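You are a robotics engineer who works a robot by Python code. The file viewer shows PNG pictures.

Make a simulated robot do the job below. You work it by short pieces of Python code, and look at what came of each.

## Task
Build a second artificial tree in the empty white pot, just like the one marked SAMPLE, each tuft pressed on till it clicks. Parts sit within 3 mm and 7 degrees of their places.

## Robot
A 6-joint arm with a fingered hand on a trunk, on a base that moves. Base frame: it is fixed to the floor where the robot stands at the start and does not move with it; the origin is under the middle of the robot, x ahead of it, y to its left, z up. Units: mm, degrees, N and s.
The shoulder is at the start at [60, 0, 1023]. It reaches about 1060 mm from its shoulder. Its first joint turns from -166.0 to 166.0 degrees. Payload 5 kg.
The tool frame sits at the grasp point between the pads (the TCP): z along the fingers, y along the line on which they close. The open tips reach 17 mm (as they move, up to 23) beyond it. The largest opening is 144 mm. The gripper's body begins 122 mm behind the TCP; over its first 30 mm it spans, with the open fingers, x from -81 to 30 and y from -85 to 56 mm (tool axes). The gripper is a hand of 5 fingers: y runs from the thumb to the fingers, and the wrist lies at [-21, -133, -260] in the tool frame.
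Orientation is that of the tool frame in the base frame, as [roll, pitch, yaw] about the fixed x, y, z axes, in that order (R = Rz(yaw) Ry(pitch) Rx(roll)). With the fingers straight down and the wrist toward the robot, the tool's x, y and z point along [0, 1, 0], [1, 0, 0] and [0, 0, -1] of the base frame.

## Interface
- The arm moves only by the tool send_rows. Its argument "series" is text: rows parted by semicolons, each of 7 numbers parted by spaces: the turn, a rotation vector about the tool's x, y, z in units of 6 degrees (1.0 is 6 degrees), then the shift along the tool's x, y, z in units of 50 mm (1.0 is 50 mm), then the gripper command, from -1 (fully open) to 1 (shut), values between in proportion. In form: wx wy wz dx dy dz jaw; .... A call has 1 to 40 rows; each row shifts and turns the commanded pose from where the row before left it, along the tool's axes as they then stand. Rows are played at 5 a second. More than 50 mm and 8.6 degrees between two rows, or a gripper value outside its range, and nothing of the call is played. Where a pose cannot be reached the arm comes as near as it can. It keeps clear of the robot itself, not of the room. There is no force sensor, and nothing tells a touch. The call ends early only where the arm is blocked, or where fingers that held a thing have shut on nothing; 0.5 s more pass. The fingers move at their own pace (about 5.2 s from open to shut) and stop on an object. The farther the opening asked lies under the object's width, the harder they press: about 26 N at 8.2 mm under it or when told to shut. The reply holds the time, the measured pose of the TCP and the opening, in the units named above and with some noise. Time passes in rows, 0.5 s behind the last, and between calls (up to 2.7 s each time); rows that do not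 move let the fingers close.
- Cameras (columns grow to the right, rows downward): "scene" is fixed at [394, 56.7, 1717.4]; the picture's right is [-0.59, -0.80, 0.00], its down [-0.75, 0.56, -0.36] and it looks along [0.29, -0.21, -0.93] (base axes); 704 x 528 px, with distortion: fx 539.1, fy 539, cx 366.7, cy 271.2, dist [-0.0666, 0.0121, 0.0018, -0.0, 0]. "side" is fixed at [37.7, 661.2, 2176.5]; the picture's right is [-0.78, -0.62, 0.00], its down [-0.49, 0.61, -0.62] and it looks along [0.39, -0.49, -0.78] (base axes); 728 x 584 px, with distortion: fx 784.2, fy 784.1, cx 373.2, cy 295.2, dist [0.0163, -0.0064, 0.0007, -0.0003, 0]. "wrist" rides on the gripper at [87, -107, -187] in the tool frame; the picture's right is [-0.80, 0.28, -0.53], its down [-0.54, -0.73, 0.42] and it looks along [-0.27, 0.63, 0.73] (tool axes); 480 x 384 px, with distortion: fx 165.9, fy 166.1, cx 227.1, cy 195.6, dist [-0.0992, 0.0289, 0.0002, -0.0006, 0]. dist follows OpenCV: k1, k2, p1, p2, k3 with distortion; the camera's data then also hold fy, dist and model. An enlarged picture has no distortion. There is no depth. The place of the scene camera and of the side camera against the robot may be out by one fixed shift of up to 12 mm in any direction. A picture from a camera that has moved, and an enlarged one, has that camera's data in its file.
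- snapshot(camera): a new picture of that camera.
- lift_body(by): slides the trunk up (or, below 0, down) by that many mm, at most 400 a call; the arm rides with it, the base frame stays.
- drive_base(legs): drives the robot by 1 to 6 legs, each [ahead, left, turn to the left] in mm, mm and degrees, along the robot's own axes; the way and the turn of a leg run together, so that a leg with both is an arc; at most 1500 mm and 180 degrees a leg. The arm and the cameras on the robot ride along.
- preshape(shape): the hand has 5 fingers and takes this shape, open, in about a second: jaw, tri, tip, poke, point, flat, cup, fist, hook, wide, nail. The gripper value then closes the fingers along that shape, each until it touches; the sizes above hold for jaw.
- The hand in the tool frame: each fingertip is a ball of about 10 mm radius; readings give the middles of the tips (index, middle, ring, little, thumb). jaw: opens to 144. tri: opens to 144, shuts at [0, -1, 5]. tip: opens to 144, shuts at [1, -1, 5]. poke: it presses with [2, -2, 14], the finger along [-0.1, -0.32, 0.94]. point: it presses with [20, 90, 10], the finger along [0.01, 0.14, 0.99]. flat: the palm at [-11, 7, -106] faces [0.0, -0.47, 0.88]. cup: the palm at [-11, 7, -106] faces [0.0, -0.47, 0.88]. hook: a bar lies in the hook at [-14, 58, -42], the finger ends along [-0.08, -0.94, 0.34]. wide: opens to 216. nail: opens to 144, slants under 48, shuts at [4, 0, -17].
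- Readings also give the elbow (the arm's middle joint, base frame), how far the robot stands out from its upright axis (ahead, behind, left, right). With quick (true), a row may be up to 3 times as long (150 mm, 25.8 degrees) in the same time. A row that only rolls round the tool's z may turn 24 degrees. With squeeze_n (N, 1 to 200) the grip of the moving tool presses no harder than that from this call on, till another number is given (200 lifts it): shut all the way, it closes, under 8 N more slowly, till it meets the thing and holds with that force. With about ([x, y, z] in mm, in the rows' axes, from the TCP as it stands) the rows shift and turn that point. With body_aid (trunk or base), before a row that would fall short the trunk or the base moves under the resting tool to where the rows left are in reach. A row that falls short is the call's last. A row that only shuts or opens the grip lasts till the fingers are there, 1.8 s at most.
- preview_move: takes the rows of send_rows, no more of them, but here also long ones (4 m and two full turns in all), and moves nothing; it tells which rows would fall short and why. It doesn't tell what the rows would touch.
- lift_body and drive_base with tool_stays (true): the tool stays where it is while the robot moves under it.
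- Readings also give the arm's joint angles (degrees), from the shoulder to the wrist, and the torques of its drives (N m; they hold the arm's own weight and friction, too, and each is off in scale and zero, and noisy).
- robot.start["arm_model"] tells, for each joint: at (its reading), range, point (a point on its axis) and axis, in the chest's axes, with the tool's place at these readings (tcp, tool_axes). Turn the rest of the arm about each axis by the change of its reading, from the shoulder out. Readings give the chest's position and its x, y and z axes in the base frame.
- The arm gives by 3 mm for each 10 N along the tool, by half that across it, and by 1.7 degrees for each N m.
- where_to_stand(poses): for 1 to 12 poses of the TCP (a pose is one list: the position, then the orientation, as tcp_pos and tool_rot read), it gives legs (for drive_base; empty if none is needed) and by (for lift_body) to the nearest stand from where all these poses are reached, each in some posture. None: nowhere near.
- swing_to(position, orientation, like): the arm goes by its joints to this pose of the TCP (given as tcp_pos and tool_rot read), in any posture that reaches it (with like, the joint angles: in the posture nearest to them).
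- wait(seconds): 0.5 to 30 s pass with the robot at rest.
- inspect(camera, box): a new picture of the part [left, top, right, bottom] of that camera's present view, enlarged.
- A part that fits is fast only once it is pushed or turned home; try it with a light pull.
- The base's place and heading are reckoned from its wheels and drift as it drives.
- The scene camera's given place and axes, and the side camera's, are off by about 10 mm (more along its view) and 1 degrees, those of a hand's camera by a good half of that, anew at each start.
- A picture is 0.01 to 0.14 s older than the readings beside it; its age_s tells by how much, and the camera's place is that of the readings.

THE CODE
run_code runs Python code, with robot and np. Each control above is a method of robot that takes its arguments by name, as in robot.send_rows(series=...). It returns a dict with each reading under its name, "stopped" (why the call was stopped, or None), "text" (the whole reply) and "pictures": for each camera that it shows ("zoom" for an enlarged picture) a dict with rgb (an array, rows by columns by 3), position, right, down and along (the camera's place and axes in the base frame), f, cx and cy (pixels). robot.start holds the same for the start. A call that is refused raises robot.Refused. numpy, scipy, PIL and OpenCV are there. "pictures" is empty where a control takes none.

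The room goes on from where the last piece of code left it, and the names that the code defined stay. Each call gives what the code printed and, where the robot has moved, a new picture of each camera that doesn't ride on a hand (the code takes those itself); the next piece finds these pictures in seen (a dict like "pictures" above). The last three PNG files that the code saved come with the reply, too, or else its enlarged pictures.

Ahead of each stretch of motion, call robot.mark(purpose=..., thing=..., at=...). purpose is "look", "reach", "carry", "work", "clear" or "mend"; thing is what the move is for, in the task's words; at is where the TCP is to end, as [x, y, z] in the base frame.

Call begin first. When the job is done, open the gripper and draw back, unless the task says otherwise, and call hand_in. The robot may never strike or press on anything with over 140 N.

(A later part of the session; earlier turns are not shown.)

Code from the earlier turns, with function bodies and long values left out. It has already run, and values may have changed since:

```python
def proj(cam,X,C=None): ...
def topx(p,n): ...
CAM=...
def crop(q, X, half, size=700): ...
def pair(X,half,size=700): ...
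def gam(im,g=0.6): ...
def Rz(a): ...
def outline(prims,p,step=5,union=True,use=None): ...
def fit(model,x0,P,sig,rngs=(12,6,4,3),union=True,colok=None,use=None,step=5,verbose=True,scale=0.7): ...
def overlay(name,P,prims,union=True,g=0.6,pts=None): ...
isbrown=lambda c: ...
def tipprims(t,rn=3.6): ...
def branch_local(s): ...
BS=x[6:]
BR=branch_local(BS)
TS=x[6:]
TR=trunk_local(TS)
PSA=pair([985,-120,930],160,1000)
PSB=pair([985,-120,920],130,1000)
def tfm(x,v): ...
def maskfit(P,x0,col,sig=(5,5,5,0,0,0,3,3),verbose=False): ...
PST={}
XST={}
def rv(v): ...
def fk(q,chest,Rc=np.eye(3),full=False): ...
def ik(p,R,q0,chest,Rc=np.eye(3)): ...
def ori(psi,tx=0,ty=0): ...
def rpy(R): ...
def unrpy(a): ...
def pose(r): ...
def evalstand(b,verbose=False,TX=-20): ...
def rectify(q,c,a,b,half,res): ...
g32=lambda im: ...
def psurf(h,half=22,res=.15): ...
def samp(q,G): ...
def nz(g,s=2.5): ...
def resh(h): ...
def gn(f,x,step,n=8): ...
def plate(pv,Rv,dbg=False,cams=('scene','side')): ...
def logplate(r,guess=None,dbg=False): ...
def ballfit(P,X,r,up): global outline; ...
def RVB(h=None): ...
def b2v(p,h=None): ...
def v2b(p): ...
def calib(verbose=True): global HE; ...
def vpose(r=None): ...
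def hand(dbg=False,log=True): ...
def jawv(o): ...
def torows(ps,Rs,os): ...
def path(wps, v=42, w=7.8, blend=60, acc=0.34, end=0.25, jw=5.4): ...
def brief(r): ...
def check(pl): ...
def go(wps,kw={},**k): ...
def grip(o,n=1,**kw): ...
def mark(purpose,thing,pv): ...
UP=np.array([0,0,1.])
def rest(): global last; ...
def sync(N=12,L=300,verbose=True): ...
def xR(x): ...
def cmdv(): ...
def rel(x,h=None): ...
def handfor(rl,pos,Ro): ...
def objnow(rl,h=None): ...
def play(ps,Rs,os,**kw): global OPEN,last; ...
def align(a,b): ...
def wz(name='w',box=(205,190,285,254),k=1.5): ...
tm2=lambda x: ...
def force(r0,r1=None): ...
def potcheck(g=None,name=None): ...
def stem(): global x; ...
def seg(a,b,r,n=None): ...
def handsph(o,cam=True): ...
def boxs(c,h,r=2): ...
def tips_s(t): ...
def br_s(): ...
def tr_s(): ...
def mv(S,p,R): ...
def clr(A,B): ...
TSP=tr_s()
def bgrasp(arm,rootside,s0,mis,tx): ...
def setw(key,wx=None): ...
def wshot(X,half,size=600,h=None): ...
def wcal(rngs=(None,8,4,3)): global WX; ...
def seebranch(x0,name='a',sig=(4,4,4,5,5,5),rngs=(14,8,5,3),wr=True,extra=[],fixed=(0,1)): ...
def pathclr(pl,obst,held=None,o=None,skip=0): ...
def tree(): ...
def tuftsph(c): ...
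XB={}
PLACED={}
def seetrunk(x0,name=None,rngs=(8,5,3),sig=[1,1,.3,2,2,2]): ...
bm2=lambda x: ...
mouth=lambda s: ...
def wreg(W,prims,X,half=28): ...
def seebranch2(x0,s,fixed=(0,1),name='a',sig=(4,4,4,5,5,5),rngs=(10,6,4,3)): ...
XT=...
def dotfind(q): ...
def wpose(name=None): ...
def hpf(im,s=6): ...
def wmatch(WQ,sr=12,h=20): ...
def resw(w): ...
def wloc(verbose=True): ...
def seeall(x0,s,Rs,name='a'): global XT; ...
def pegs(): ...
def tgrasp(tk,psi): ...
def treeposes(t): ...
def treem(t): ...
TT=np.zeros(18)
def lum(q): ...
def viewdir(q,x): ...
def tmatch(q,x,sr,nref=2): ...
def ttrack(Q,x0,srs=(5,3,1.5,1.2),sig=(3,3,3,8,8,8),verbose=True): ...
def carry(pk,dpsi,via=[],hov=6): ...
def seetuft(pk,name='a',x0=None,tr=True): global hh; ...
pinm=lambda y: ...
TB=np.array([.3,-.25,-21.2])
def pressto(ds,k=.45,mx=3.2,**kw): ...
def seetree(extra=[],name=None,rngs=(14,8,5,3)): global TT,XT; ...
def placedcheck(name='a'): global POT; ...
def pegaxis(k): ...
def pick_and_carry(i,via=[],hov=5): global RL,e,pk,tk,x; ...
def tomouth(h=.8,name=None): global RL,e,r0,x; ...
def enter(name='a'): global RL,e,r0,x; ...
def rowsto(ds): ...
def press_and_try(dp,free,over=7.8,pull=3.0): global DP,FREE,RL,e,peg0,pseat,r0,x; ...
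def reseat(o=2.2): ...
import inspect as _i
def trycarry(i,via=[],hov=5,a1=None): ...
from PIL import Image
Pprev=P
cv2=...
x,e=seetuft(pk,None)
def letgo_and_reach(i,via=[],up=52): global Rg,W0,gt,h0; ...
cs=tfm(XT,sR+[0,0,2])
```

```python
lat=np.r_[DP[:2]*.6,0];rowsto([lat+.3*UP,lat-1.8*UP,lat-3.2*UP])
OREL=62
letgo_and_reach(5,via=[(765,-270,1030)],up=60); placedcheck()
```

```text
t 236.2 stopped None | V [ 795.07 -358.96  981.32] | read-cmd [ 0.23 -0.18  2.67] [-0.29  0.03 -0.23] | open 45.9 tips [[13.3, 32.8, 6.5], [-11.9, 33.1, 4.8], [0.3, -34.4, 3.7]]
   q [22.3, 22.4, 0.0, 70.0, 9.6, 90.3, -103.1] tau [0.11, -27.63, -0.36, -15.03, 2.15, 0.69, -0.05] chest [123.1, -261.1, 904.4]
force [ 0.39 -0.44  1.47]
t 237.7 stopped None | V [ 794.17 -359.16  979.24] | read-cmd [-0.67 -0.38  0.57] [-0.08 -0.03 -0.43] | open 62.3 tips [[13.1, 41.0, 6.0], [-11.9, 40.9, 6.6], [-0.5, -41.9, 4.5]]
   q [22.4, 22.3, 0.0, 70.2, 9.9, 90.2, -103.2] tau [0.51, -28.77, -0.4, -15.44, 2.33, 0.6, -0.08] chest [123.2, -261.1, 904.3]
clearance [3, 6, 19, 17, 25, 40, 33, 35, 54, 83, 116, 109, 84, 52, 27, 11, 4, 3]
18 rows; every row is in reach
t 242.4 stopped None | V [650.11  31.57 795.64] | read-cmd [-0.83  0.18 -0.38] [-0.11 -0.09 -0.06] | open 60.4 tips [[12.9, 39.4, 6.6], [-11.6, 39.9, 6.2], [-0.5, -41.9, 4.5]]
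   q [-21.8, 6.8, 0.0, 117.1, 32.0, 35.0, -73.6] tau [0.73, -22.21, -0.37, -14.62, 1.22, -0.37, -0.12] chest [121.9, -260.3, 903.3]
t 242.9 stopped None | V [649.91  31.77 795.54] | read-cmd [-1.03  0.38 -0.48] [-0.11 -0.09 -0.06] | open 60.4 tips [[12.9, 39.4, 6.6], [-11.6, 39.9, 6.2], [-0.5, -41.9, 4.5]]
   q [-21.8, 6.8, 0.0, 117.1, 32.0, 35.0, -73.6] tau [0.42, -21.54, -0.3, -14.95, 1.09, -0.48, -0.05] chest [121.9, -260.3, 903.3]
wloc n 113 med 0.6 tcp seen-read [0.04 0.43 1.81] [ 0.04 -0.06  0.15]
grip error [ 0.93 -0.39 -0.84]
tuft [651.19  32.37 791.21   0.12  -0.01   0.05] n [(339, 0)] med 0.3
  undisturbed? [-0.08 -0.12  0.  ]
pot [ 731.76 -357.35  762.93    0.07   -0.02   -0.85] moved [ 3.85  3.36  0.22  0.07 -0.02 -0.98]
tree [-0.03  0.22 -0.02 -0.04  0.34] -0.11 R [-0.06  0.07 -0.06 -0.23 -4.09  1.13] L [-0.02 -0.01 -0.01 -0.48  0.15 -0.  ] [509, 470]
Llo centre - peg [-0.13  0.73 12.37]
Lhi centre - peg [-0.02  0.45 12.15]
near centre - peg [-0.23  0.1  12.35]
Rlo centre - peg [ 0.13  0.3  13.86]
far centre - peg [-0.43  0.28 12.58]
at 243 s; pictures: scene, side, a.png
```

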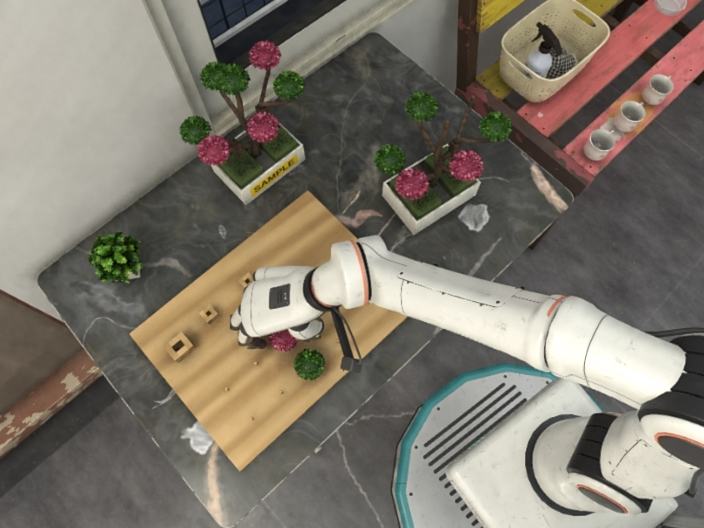

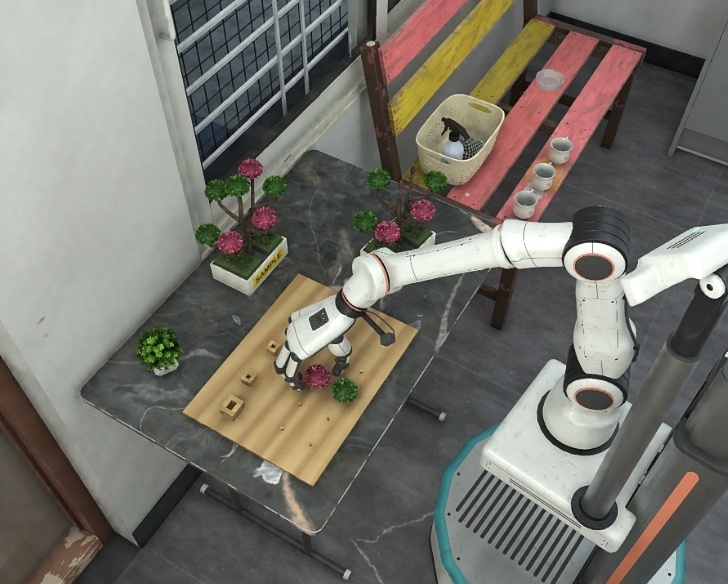

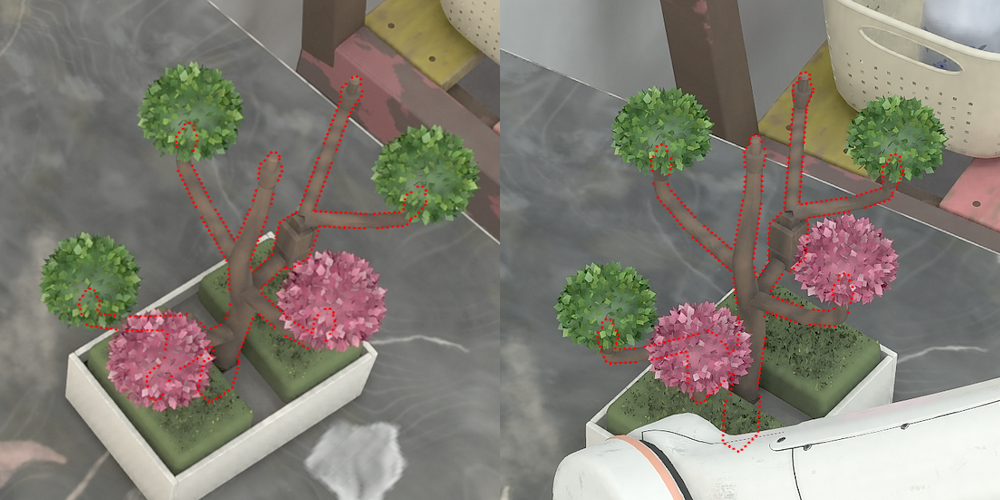

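```python
G=pegs()
def imup(X,cam):
    v=X-CAM[cam][0];v/=np.linalg.norm(v);u=UP-v*v[2];u/=np.linalg.norm(u);return np.array([np.cross(v,u),u,v])
YAW={'near':24,'Rlo':-6,'far':3.9}
XTU={}
for k in YAW:
    P=pair(G[k]+5*UP,45,540);x0=np.r_[G[k]+11.4*UP,0,0,YAW[k]]
    xx=ttrack(P,x0,sig=(1,1,1,8,8,8));XTU[k]=xx
    r=tfm(xx,TB+9.85*UP)-G[k];print(k,'resid',r,'scene',imup(G[k],'scene')@r,'side',imup(G[k],'side')@r)
print(XST,PSA,PSB);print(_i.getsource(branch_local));print(PST)
c=G['Rlo']+[10,15,-10];P=pair(c,45,640)
Rs=xR(XST);cs=XST[:3]+Rs@(xR(XT).T@(c-XT[:3]));PS_=pair(cs,45,640)
overlay('a',P,treem(TT),pts=[tfm(XTU['Rlo'],TB),XTU['Rlo'][:3]])
Image.fromarray(np.vstack([np.hstack([gam(q['rgb']) for q in P]),np.hstack([gam(q['rgb']) for q in PS_])])).save('b.png')
```

```text
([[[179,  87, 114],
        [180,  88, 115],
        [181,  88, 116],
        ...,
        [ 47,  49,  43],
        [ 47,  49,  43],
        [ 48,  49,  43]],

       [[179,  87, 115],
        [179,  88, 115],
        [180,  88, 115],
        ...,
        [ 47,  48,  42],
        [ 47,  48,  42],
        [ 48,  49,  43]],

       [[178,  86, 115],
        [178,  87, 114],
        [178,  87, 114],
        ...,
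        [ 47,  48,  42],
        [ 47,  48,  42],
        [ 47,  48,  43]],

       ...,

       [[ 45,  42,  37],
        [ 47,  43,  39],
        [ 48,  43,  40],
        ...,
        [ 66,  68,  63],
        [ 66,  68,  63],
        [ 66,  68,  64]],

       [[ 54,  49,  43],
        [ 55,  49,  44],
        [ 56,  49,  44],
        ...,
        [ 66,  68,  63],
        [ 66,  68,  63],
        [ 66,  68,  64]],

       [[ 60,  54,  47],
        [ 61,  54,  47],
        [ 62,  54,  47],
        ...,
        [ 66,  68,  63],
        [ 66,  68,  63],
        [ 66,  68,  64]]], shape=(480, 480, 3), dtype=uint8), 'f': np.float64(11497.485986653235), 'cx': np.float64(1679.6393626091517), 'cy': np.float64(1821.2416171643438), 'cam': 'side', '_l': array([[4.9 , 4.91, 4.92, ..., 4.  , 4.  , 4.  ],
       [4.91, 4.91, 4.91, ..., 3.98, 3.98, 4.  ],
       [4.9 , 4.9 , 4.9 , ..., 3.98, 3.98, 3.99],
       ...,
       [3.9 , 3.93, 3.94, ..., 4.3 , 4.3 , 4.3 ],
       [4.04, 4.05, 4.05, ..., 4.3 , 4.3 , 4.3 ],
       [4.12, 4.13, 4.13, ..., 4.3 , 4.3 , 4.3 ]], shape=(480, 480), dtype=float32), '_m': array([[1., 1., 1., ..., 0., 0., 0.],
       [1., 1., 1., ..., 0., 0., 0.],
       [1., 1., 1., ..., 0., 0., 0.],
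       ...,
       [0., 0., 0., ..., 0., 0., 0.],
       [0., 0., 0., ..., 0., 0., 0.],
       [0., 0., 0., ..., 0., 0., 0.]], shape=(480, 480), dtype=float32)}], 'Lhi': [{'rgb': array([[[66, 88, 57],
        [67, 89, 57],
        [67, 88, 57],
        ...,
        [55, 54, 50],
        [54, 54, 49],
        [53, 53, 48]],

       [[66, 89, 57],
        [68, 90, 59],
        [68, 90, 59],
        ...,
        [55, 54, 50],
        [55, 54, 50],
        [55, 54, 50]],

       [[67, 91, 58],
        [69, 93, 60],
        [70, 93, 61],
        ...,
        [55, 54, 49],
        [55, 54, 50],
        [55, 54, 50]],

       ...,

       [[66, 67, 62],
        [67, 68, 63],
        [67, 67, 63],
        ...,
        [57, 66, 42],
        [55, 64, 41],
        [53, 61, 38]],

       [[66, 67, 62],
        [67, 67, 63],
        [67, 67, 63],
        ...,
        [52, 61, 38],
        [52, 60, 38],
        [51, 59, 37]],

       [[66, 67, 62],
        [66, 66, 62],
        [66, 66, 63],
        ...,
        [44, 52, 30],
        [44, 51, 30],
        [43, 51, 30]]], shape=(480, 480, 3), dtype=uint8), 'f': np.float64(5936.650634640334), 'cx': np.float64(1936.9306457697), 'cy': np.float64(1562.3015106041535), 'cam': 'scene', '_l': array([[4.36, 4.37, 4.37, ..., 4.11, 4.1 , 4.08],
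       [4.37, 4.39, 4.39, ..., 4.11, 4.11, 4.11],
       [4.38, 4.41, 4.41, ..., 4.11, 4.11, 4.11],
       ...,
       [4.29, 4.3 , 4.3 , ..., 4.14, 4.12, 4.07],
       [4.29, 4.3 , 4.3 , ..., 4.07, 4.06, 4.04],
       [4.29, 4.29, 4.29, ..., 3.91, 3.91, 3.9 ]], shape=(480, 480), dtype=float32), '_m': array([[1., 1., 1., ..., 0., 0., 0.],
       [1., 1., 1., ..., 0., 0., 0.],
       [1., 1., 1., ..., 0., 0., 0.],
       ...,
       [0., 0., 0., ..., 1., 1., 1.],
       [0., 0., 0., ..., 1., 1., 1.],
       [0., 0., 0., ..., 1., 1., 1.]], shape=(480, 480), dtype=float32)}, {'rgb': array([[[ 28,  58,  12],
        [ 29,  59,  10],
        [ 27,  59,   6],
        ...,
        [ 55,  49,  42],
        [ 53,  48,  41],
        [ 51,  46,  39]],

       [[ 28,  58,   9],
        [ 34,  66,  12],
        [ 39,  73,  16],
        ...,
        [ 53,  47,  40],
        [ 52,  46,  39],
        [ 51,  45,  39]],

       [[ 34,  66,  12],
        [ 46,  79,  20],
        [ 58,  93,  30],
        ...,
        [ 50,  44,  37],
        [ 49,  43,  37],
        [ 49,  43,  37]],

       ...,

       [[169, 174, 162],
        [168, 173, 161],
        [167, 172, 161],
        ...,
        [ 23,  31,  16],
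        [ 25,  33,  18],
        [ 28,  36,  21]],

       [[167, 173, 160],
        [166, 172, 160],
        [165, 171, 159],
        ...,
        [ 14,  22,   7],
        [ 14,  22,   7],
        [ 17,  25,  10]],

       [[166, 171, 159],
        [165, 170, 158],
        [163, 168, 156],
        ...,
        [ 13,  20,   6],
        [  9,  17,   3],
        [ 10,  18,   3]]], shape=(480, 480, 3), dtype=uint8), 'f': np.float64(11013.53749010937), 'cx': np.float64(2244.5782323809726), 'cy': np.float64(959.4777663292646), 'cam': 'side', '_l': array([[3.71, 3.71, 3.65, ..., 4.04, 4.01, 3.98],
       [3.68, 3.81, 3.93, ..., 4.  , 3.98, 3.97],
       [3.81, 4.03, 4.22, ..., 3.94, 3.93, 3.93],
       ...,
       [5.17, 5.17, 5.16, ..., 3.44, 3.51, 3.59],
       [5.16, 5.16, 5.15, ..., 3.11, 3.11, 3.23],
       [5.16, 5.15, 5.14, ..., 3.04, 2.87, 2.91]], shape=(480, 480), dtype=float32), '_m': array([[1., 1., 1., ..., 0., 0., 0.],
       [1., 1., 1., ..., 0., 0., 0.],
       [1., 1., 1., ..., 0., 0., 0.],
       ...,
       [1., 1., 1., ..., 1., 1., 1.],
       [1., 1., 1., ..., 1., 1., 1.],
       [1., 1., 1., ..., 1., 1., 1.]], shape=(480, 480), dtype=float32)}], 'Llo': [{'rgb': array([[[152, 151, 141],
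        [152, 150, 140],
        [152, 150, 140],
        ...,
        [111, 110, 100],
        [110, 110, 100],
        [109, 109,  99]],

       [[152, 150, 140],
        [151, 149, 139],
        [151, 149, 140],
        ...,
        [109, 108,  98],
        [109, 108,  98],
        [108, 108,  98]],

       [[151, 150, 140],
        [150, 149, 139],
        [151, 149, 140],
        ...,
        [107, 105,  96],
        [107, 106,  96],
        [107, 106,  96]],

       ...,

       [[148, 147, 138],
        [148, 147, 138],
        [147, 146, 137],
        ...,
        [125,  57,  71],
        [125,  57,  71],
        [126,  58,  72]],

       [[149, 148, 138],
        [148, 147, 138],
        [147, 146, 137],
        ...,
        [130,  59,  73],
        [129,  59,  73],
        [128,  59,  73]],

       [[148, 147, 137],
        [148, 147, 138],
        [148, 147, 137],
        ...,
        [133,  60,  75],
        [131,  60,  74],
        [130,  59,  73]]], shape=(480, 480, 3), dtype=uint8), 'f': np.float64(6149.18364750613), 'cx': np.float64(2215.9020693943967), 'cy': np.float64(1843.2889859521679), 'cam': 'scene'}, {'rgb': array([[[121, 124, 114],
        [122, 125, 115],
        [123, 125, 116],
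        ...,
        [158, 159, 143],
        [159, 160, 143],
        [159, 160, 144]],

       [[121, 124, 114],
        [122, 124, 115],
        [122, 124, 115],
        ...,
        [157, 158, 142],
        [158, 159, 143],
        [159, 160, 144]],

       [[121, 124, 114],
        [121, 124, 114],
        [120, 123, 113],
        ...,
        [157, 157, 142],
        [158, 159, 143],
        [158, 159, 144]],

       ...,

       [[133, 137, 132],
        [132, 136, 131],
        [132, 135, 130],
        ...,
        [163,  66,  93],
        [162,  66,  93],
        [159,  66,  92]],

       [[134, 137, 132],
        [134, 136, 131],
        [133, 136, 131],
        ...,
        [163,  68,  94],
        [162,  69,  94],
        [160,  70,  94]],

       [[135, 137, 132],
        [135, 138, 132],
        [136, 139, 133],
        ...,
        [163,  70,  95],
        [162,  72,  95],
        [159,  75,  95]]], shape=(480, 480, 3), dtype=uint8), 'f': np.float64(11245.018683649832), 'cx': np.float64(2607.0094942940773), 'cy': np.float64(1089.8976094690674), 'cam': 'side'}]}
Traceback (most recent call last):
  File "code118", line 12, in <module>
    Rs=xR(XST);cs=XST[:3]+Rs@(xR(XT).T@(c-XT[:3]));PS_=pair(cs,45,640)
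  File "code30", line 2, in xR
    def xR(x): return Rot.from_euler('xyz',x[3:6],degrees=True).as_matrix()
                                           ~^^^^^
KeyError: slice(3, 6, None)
at 243 s; pictures: 1769_zoom.png, 1770_zoom.png, 1771_zoom.png
```

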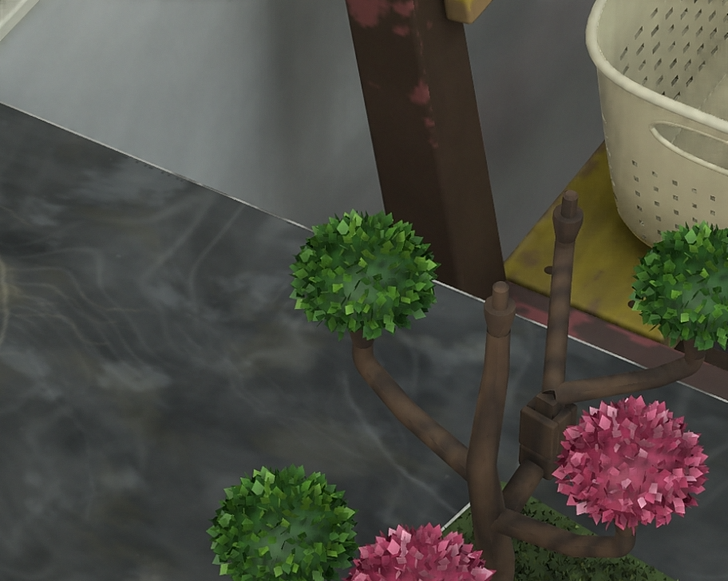

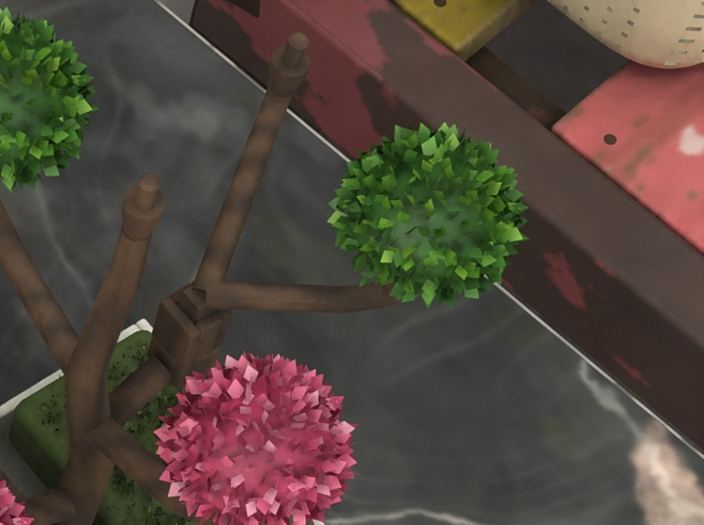

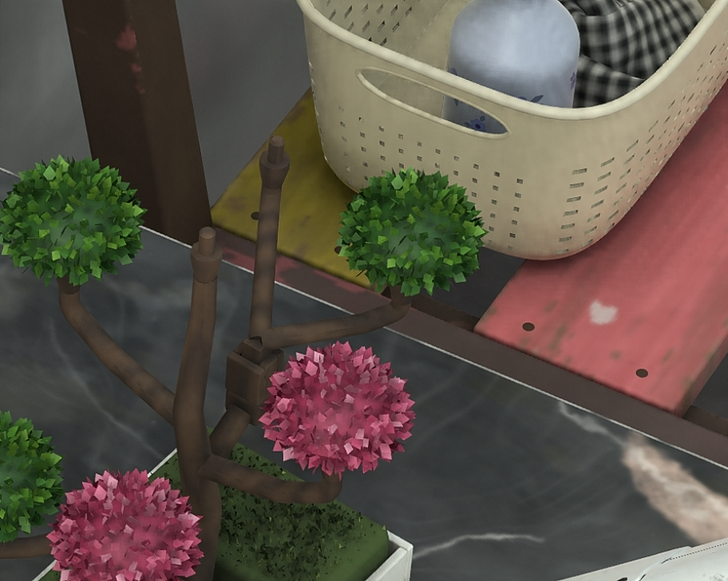

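```python
for k in XTU:
    xx=XTU[k];r=tfm(xx,TB+9.85*UP)-G[k];print(k,xx,'resid',r,'scene',imup(G[k],'scene')@r,'side',imup(G[k],'side')@r)
print({k:np.round(v,1).tolist() for k,v in XST.items()});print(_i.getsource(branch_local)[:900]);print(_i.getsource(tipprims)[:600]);print(np.round(TSP,2) if np.size(TSP)<60 else np.shape(TSP))
ims=[];ims2=[]
for k in ['far','near','Rlo','Rhi','top','Llo']:
    cc=(tfm(XTU[k],TB) if k in XTU else G[k]-9.85*UP)
    q=pair(cc-5*UP,16,300)[1];im=np.clip(255*(q['rgb']/160.)**.7,0,255).astype(np.uint8);ims.append(im.copy())
    for z in(0,-10):
        u=topx(q,proj(q['cam'],(cc+z*UP)[None]))[0];cv2.circle(im,tuple(np.round(u).astype(int)),2,(0,255,255),-1)
    S=outline(treem(TT),q,5,True,None)
    for s in S: cv2.circle(im,tuple(np.round(s[3:5]).astype(int)),1,(255,0,0),-1)
    ims2.append(im)
Image.fromarray(np.vstack([np.hstack(ims),np.hstack(ims2)])).save('a.png')
```

```text
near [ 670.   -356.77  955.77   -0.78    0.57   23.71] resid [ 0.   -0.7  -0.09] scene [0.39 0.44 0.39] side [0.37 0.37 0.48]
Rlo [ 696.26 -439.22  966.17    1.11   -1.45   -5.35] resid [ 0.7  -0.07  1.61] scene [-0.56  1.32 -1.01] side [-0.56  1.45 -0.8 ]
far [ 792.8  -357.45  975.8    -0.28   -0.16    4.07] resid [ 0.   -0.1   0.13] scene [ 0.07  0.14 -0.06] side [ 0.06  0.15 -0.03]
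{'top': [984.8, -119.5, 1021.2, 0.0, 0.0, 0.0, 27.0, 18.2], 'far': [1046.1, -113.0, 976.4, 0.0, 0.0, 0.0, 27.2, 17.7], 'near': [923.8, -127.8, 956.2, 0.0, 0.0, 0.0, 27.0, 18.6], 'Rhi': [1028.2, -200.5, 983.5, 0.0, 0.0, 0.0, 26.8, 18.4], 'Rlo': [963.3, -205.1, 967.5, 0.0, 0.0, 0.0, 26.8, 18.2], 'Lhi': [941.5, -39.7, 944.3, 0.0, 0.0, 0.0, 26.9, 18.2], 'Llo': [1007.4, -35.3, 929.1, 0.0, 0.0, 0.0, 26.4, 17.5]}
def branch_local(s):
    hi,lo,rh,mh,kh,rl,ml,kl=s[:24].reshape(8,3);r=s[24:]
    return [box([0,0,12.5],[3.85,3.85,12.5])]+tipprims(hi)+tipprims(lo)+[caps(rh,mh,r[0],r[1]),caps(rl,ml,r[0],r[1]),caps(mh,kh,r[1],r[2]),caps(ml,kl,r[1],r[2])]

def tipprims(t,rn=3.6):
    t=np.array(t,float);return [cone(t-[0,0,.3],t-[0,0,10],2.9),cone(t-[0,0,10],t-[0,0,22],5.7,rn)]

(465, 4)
at 243 s; pictures: a.png
```

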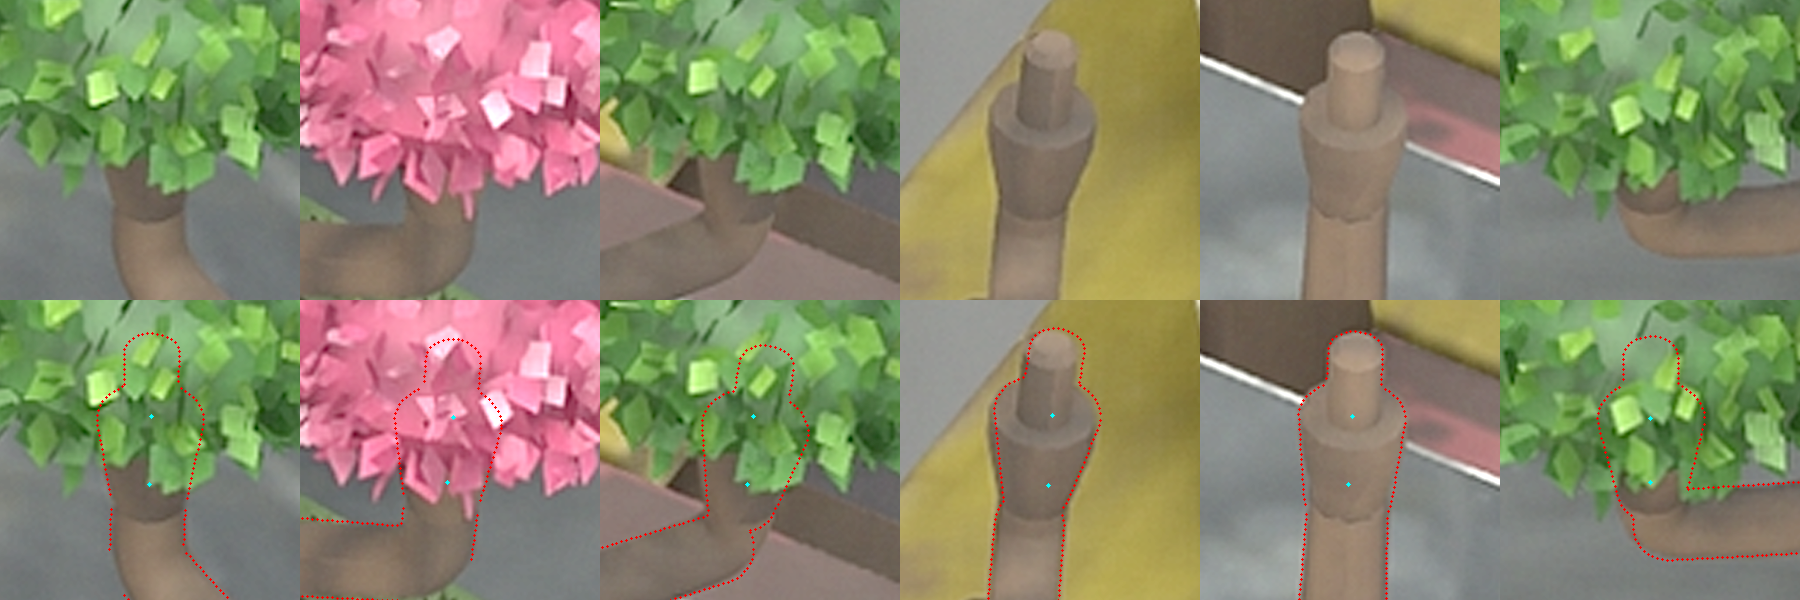

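```python
x1=ttrack(Pprev,np.r_[694.58,-439.95,967.3,2.04,0,-5.53],srs=(2,1.2),sig=(.5,.5,.5,3,3,3))
def upright(q,xx,half=18,size=450,off=-7):
    # crop about the mouth, turned so that the tuft's axis is up in the picture
    cc=tfm(xx,TB+off*UP);q2=crop(q,cc,half*1.5,int(size*1.5))
    a=topx(q2,proj(q2['cam'],np.array([cc,tfm(xx,TB+(off+10)*UP)])));ang=np.degrees(np.arctan2(a[1,0]-a[0,0],a[0,1]-a[1,1]))
    M=cv2.getRotationMatrix2D((size*.75,size*.75),ang,1);M[:,2]-=size*.25
    return np.clip(255*(cv2.warpAffine(q2['rgb'],M,(size,size),flags=cv2.INTER_CUBIC)/150.)**.75,0,255).astype(np.uint8)
def avgpair(X,half,size,n=4):
    Ps=[pair(X,half,size) for _ in range(n)];out=Ps[0]
    for j in range(2): out[j]['rgb']=np.mean([p[j]['rgb'] for p in Ps],0).round().astype(np.uint8)
    return out
PN={k:avgpair(G[k],45,720) for k in('Rlo','far','near')}
ims=[upright(Pprev[1],x1)]+[upright(PN[k][1],XTU[k]) for k in PN]
im=np.hstack(ims);im[::50,::4]=(0,255,255);Image.fromarray(im).save('a.png')
```

```text
tuft [ 694.58 -439.89  967.67    1.43   -0.39   -5.53] n [(257, 7), (274, 8)] med 0.36
at 243 s; pictures: a.png
```

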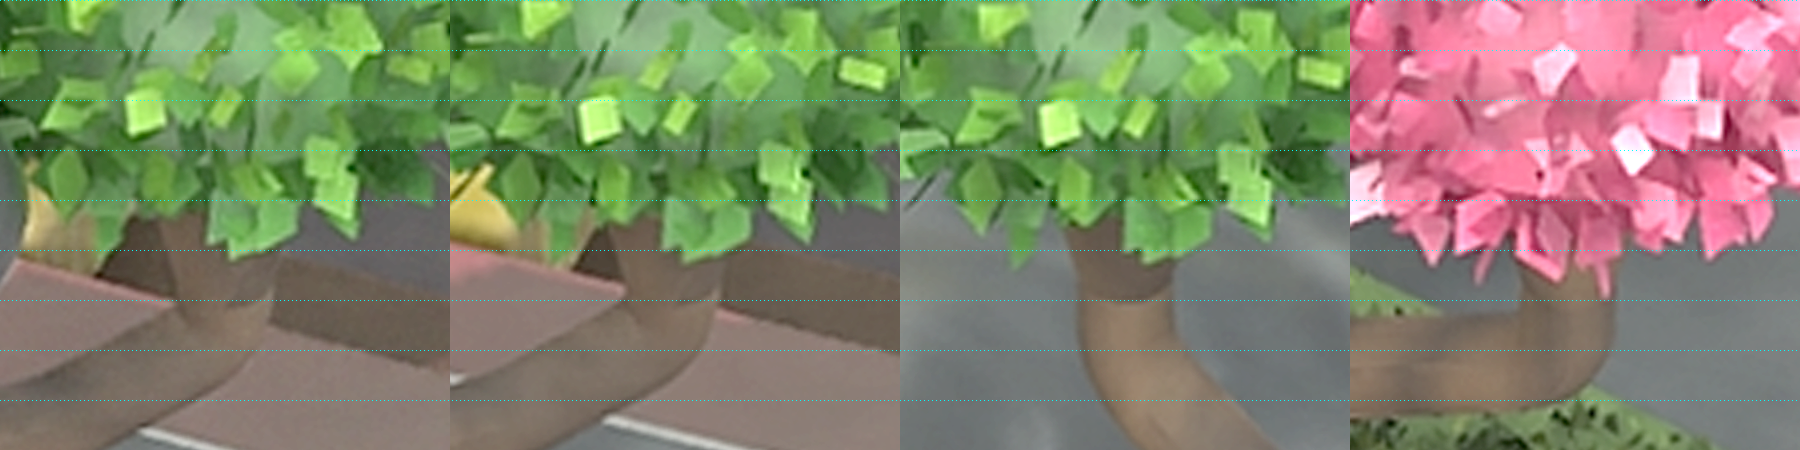

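```python
def findyaw(P,c0,step=12):
    best=[]
    for a in range(0,360,step):
        m=tmatch(P[1],np.r_[c0,0,0,a],3.0,nref=1);best.append((len(m[0]),a,round(m[2])))
    best.sort(reverse=True);print(best[:4]);return best[0][1]
XS2={};PS2={}
for k in('Rlo','far','Rhi'):
    c0=XST[k][:3]-.7*UP;PS2[k]=avgpair(c0-10*UP,45,720);Pq=[crop(q,c0,36,360) for q in PS2[k]];a=findyaw(Pq,c0)
    try: XS2[k]=ttrack(Pq,np.r_[c0,0,0,a],sig=(1,1,1,.3,.3,15))
    except Exception as ex: print(k,ex);XS2[k]=np.r_[c0,0,0,0]
ims=[upright(PN['Rlo'][1],XTU['Rlo']),upright(PS2['Rlo'][1],XS2['Rlo']),upright(PN['far'][1],XTU['far']),upright(PS2['far'][1],XS2['far'])]
im=np.hstack(ims);im[::50,::4]=(0,255,255);Image.fromarray(im).save('a.png')
```

```text
[(146, 0, 2), (47, 348, 8), (22, 12, 8), (8, 312, 16)]
tuft [ 962.58 -204.8   968.67   -0.27   -0.07   -0.11] n [(162, 5), (141, 2)] med 0.31
[(129, 0, 4), (50, 12, 6), (41, 348, 12), (6, 252, 22)]
tuft [1045.91 -112.33  976.14   -0.02   -0.29    0.1 ] n [(93, 6), (131, 4)] med 0.22
[(147, 0, 4), (56, 12, 9), (49, 348, 10), (8, 336, 12)]
tuft [1027.74 -200.21  984.75   -0.16   -0.13   -0.01] n [(162, 7), (146, 3)] med 0.23
at 243 s; pictures: a.png
```

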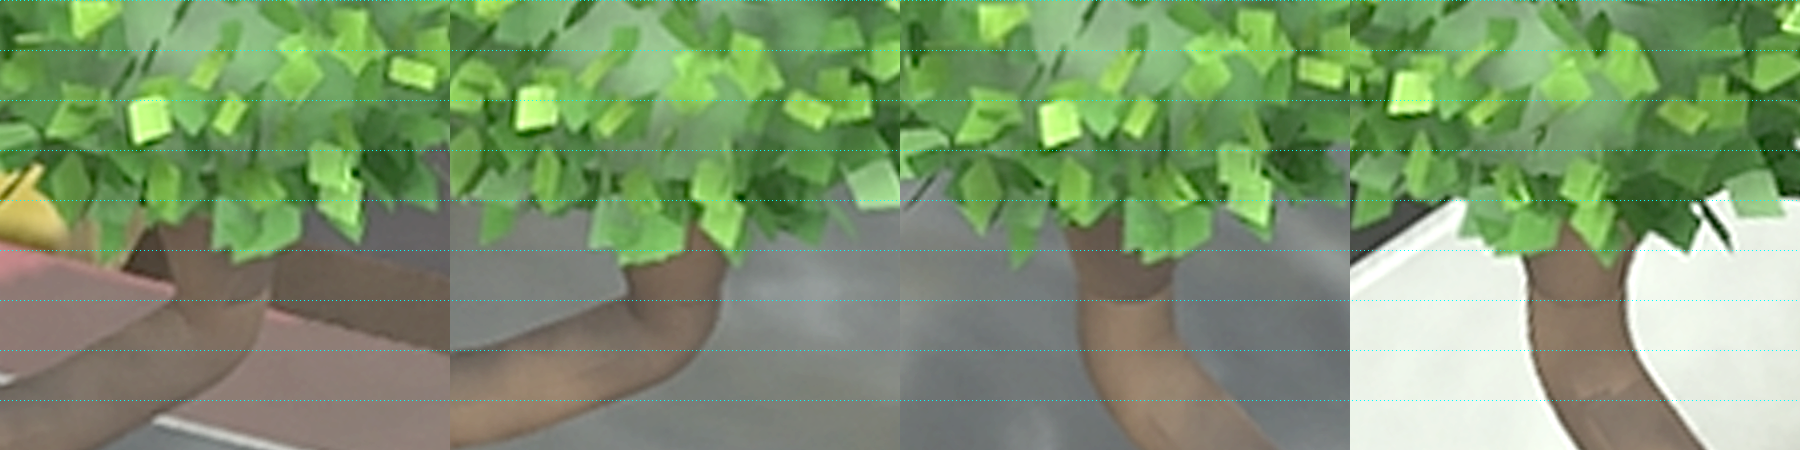

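```python
def stemfit(q,xx,kind,yaw,name=None,rad=32):
    Rt=xR(xx)@Rz(yaw-xx[5]);top=tfm(xx,TB+9.85*UP)
    loc,tip={'lo':(BR,BS[3:6]),'hi':(BR,BS[:3]),'top':(TR,TS[:3]),'far':(TR,TS[3:6]),'near':(TR,TS[6:9])}[kind]
    B_=imup(top,q['cam'])
    def model(y):
        R=rv(np.radians(y[2])*B_[2])@Rt;t=top+y[0]*B_[0]-y[1]*Rt[:,2];piv=t-20*Rt[:,2]
        return [(v-tip+20*UP)@R.T+piv for v in loc]
    q2=crop(q,top-24*UP,rad/2,int(rad*12))
    y=fit(model,np.zeros(3),[q2],[3,3,.7],colok=isbrown,rngs=(16,10,7,6),step=3,verbose=False)
    if name: overlay(name,[q2],model(y))
    return np.round(y,2),np.round(fit.sd,2),len(fit.D[0][1])
print('mine Rlo',stemfit(PN['Rlo'][1],XTU['Rlo'],'lo',0.3,'a'))
print('pull Rlo',stemfit(Pprev[1],x1,'lo',0.3))
print('samp Rlo',stemfit(PS2['Rlo'][1],XS2['Rlo'],'lo',7.3,'b'))
print('samp Rhi',stemfit(PS2['Rhi'][1],XS2['Rhi'],'hi',7.3,rad=44))
print('mine far',stemfit(PN['far'][1],XTU['far'],'far',-.6,rad=50))
print('samp far',stemfit(PS2['far'][1],XS2['far'],'far',7.3,rad=50))
print('mine near',stemfit(PN['near'][1],XTU['near'],'near',-.6))
for k in('near','Llo'):
    c0=XST[k][:3]-.2*UP;PS2[k]=avgpair(c0-10*UP,45,720);XS2[k]=ttrack([crop(q,c0,36,360) for q in PS2[k]],np.r_[c0,0,0,0],sig=(1,1,1,.3,.3,3))
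print('samp near',stemfit(PS2['near'][1],XS2['near'],'near',7.3))
print('samp Llo',stemfit(PS2['Llo'][1],XS2['Llo'],'lo',187.3))
for k in('Llo','Lhi'):
    c0=G[k]+11.4*UP;PN[k]=avgpair(c0-10*UP,45,720);Pq=[crop(q,c0,36,360) for q in PN[k]];a=findyaw(Pq,c0);XTU[k]=ttrack(Pq,np.r_[c0,0,0,a],sig=(1,1,1,5,5,15))
print('mine Llo',stemfit(PN['Llo'][1],XTU['Llo'],'lo',179.5,'c'))
```

```text
mine Rlo (array([ 0.17,  0.26, -1.54]), array([2.52, 1.63, 0.31]), 28)
pull Rlo (array([ 0.46,  0.71, -1.16]), array([2.52, 1.63, 0.36]), 28)
samp Rlo (array([ 0.22,  0.2 , -3.32]), array([0.04, 0.05, 0.13]), 114)
samp Rhi (array([ 0.11,  2.27, -0.55]), array([0.02, 0.09, 0.07]), 179)
mine far (array([0.14, 0.22, 0.75]), array([0.02, 0.06, 0.08]), 174)
samp far (array([0.19, 0.52, 0.33]), array([0.01, 0.05, 0.06]), 247)
mine near (array([-0.65,  0.45, -1.96]), array([0.03, 0.06, 0.24]), 80)
tuft [ 923.79 -127.88  956.7    -0.03    0.01    0.  ] n [(163, 0), (146, 0)] med 0.17
tuft [1006.84  -35.4   928.92    0.08   -0.06    0.01] n [(325, 7), (137, 4)] med 0.37
samp near (array([-0.11, -0.26, -2.43]), array([0.03, 0.04, 0.17]), 70)
samp Llo (array([-0.04,  1.05,  1.89]), array([0.03, 0.04, 0.17]), 125)
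[(132, 12, 1), (44, 24, 8), (21, 0, 7), (9, 312, 13)]
tuft [ 765.13 -274.45  926.56   -1.83    0.37   13.4 ] n [(376, 3), (134, 3)] med 0.19
[(138, 12, 2), (33, 24, 9), (33, 0, 8), (9, 240, 18)]
tuft [ 699.71 -269.23  942.4    -1.76    0.49   12.51] n [(306, 5), (137, 3)] med 0.26
mine Llo (array([0.06, 0.7 , 3.35]), array([0.03, 0.04, 0.18]), 80)
at 243 s; pictures: a.png, b.png, c.png
```

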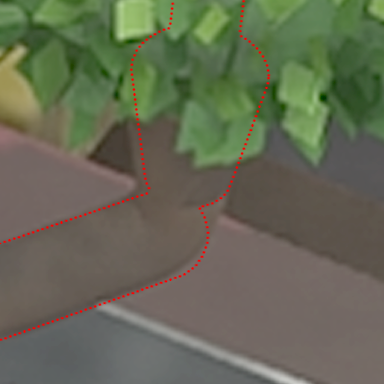

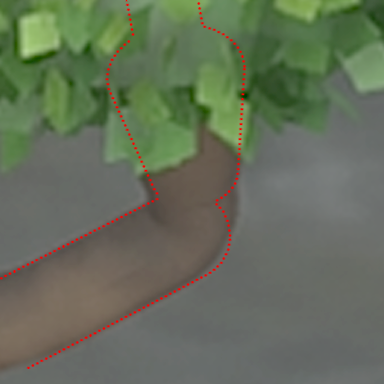

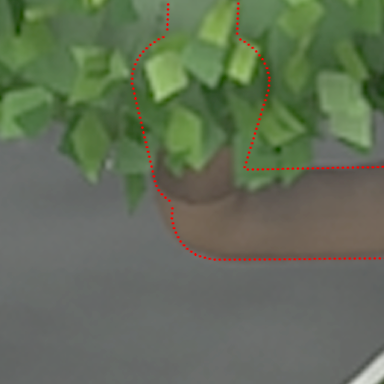

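```python
def pegfit(k,Q=None,sig=(3,3,3),name=None):
    g=pegs()[k];Rk=align(UP,pegaxis(k));Q=Q or avgpair(g-10*UP,22,440,3)
    model=lambda y:[v@Rk.T+y for v in tipprims([0,0,0])]
    y=fit(model,g,Q,sig,colok=isbrown,rngs=(14,9,6,5),step=3,verbose=False);print(k,'peg',y,'- model',y-g,'sd',fit.sd,[len(d[1]) for d in fit.D])
    if name: overlay(name,Q,model(y))
    return y
yt=pegfit('top');yr=pegfit('Rhi',name='a')
TT[8:11]=[.55,-2.0,.55];XT,XB['R'],XB['L']=treeposes(TT);print(pegs()['Rhi'],imup(yr,'scene')@(yr-pegs()['Rhi']),imup(yr,'side')@(yr-pegs()['Rhi']))
# sample: Rhi - Rlo in the branch frame
d=Rz(-7.3)@(XS2['Rhi'][:3]-XS2['Rlo'][:3]);print('sample hi-lo',d,'model',BS[:3]-BS[3:6]);print('mine',yr-tfm(XTU['Rlo'],TB+9.85*UP)+[.3,-.25,0])
for via in ([(740,-300,1075)],[(735,-320,1075)],[(735,-270,1075),(755,-410,1070)],[(670,-300,1040),(720,-430,1050)]): trycarry(5,via)
```

```text
top peg [ 733.39 -359.14 1004.23] - model [ 1.53 -2.13 -3.42] sd [0.13 0.17 0.27] [112, 60]
Rhi peg [ 759.26 -440.61  973.19] - model [-1.01  2.31 -0.47] sd [0.28 0.41 0.52] [6, 69]
[ 762.08 -444.09  971.86] [ 0.22 -2.57 -3.89] [ 0.44 -2.02 -4.19]
sample hi-lo [65.21 -3.73 16.08] model [65.39 -4.47 15.75]
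mine [62.72 -1.56 18.36]
[(740, -300, 1075)] ph [ 761.31 -444.34 1003.35]
clearance [164, 168, 173, 178, 175, 162, 129, 100, 72, 51, 47, 49, 59, 45, 35, 34, 40, 47, 28, 15, 8]
21 rows; every row is in reach
seated clr [np.float64(18.9), np.float64(16.9), np.float64(12.8), np.float64(12.2)]
[(735, -320, 1075)] ph [ 761.31 -444.34 1003.35]
clearance [164, 168, 173, 178, 175, 161, 128, 99, 69, 47, 41, 41, 51, 41, 35, 34, 41, 47, 28, 15, 8]
21 rows; every row is in reach
seated clr [np.float64(18.9), np.float64(16.9), np.float64(12.8), np.float64(12.2)]
[(735, -270, 1075), (755, -410, 1070)] ph [ 761.31 -444.34 1003.35]
clearance [164, 168, 173, 178, 178, 168, 139, 112, 85, 65, 57, 58, 65, 61, 46, 40, 40, 50, 46, 27, 15, 8]
22 rows; every row is in reach
seated clr [np.float64(18.9), np.float64(16.9), np.float64(12.8), np.float64(12.2)]
[(670, -300, 1040), (720, -430, 1050)] ph [ 761.31 -444.34 1003.35]
clearance [164, 168, 173, 178, 176, 163, 135, 107, 80, 54, 35, 30, 33, 42, 27, 23, 26, 36, 46, 27, 15, 8]
22 rows; every row is in reach
seated clr [np.float64(18.9), np.float64(16.9), np.float64(12.8), np.float64(12.2)]
at 243 s; pictures: scene, side, a.png
```

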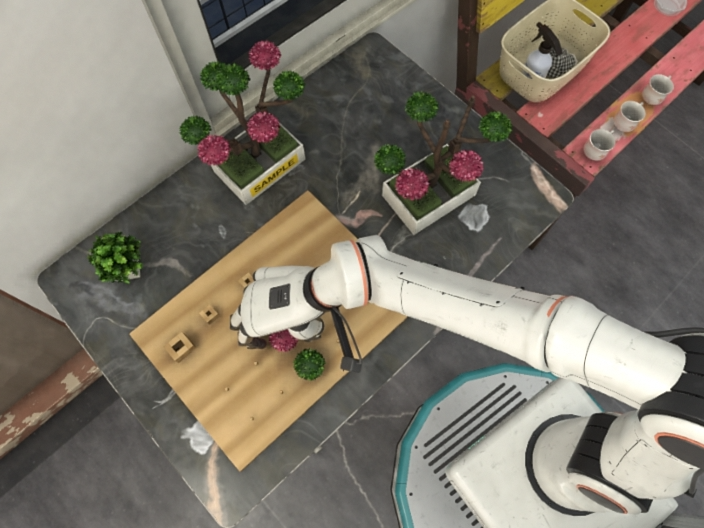

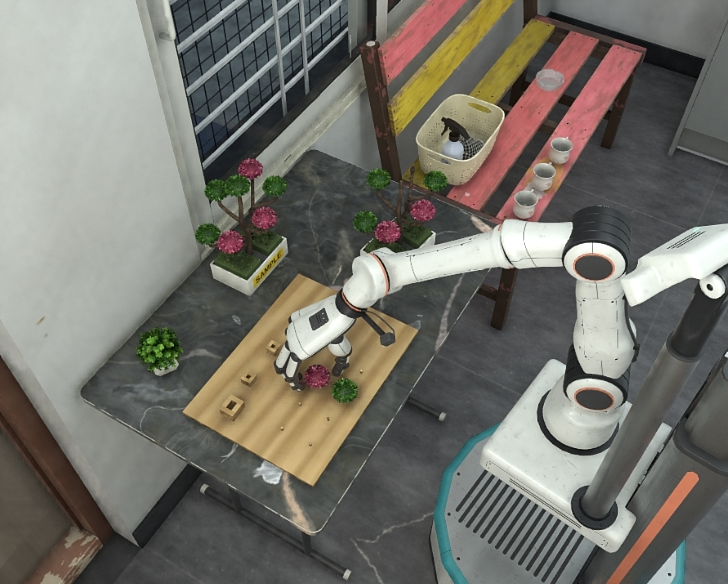

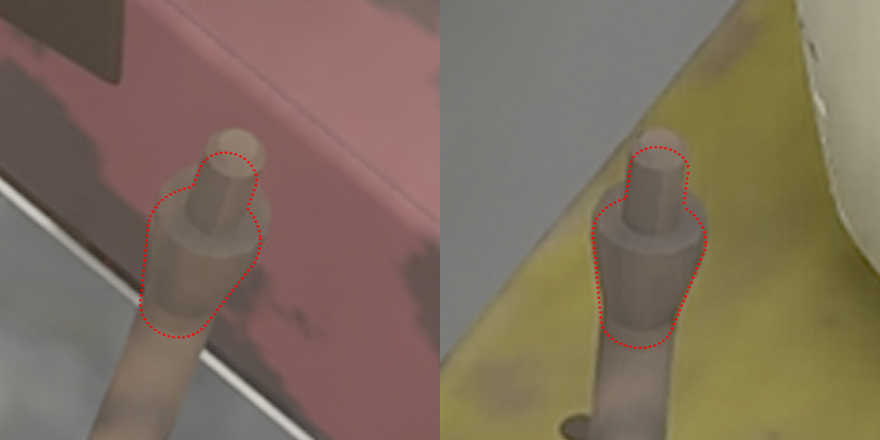

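```python
RHI0=pegs()['Rhi'].copy();TT0=TT.copy();PRHI=avgpair(RHI0-10*UP,22,440,3);overlay('b',PRHI,treem(TT))
for k in PLACED: PLACED[k]=XTU[k][:3].copy()
pick_and_carry(5,via=[(738,-310,1072)])
```

```text
t 244.4 stopped None | V [651.3   31.67 794.84] | read-cmd [-0.62  0.49 -0.33] [-0.11 -0.09 -0.06] | open 45.8 tips [[12.5, 31.9, 5.1], [-12.5, 31.6, 5.8], [0.7, -35.1, 4.4]]
   q [-21.8, 7.1, 0.0, 116.9, 32.1, 35.0, -73.7] tau [0.47, -22.05, -0.35, -15.05, 1.11, -0.44, -0.06] chest [121.9, -260.3, 903.3]
tuft [651.14  31.92 791.46  -0.48  -0.62  -1.25] n [(332, 1)] med 0.43
  shift on closing [-0.13 -0.57  0.25]
clearance [163, 167, 172, 177, 174, 161, 128, 98, 69, 48, 42, 43, 53, 41, 33, 32, 40, 46, 28, 15, 8]
21 rows; every row is in reach
t 249.6 stopped None | V [ 760.63 -444.71 1003.82] | read-cmd [-0.9  -0.9   0.71] [-0.09 -0.06  0.19] | open 45.7 tips [[12.5, 31.9, 5.1], [-12.5, 31.6, 5.8], [0.3, -35.6, 3.5]]
   q [31.4, 27.5, 0.0, 59.3, 3.1, 108.4, -119.0] tau [0.23, -30.51, -0.29, -14.31, 2.48, 1.07, -0.04] chest [122.5, -262.7, 903.2]
t 250.1 stopped None | V [ 760.64 -444.61 1003.92] | read-cmd [-0.9  -0.8   0.81] [-0.09 -0.06  0.19] | open 45.7 tips [[12.5, 31.9, 5.1], [-12.5, 31.6, 5.8], [0.3, -35.6, 3.5]]
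   q [31.4, 27.5, 0.0, 59.3, 3.1, 108.4, -119.0] tau [0.68, -29.91, -0.39, -14.8, 2.44, 1.18, -0.08] chest [122.6, -262.7, 903.2]
wloc n 346 med 0.52 tcp seen-read [-0.1  1.2  0.3] [ 0.   -0.03  0.02]
tree [-0.12  0.34 -0.01 -0.03  0.35] 0.06 R [-0.28  0.2  -0.11  1.34 -2.38  0.86] L [ 0.27 -0.1   0.03 -0.68  0.37  0.01] [517, 465, 425]
tuft [ 760.74 -443.84  999.58   -0.08   -0.88   -2.26] n [(329, 1), (292, 8), (254, 8)] med 0.43
  in-hand shift [ 0.42 -0.25 -0.2  -0.21  0.15  0.6 ]  all-wrist [-0.46 -0.15  0.61 -0.1   0.07 -0.07]
  mouth - peg top [-0.32  0.37  6.91] centre - peg top [-0.94  0.68 28.1 ] axis [-0.88  0.12]
at 250 s; pictures: scene, side, b.png, a.png
```

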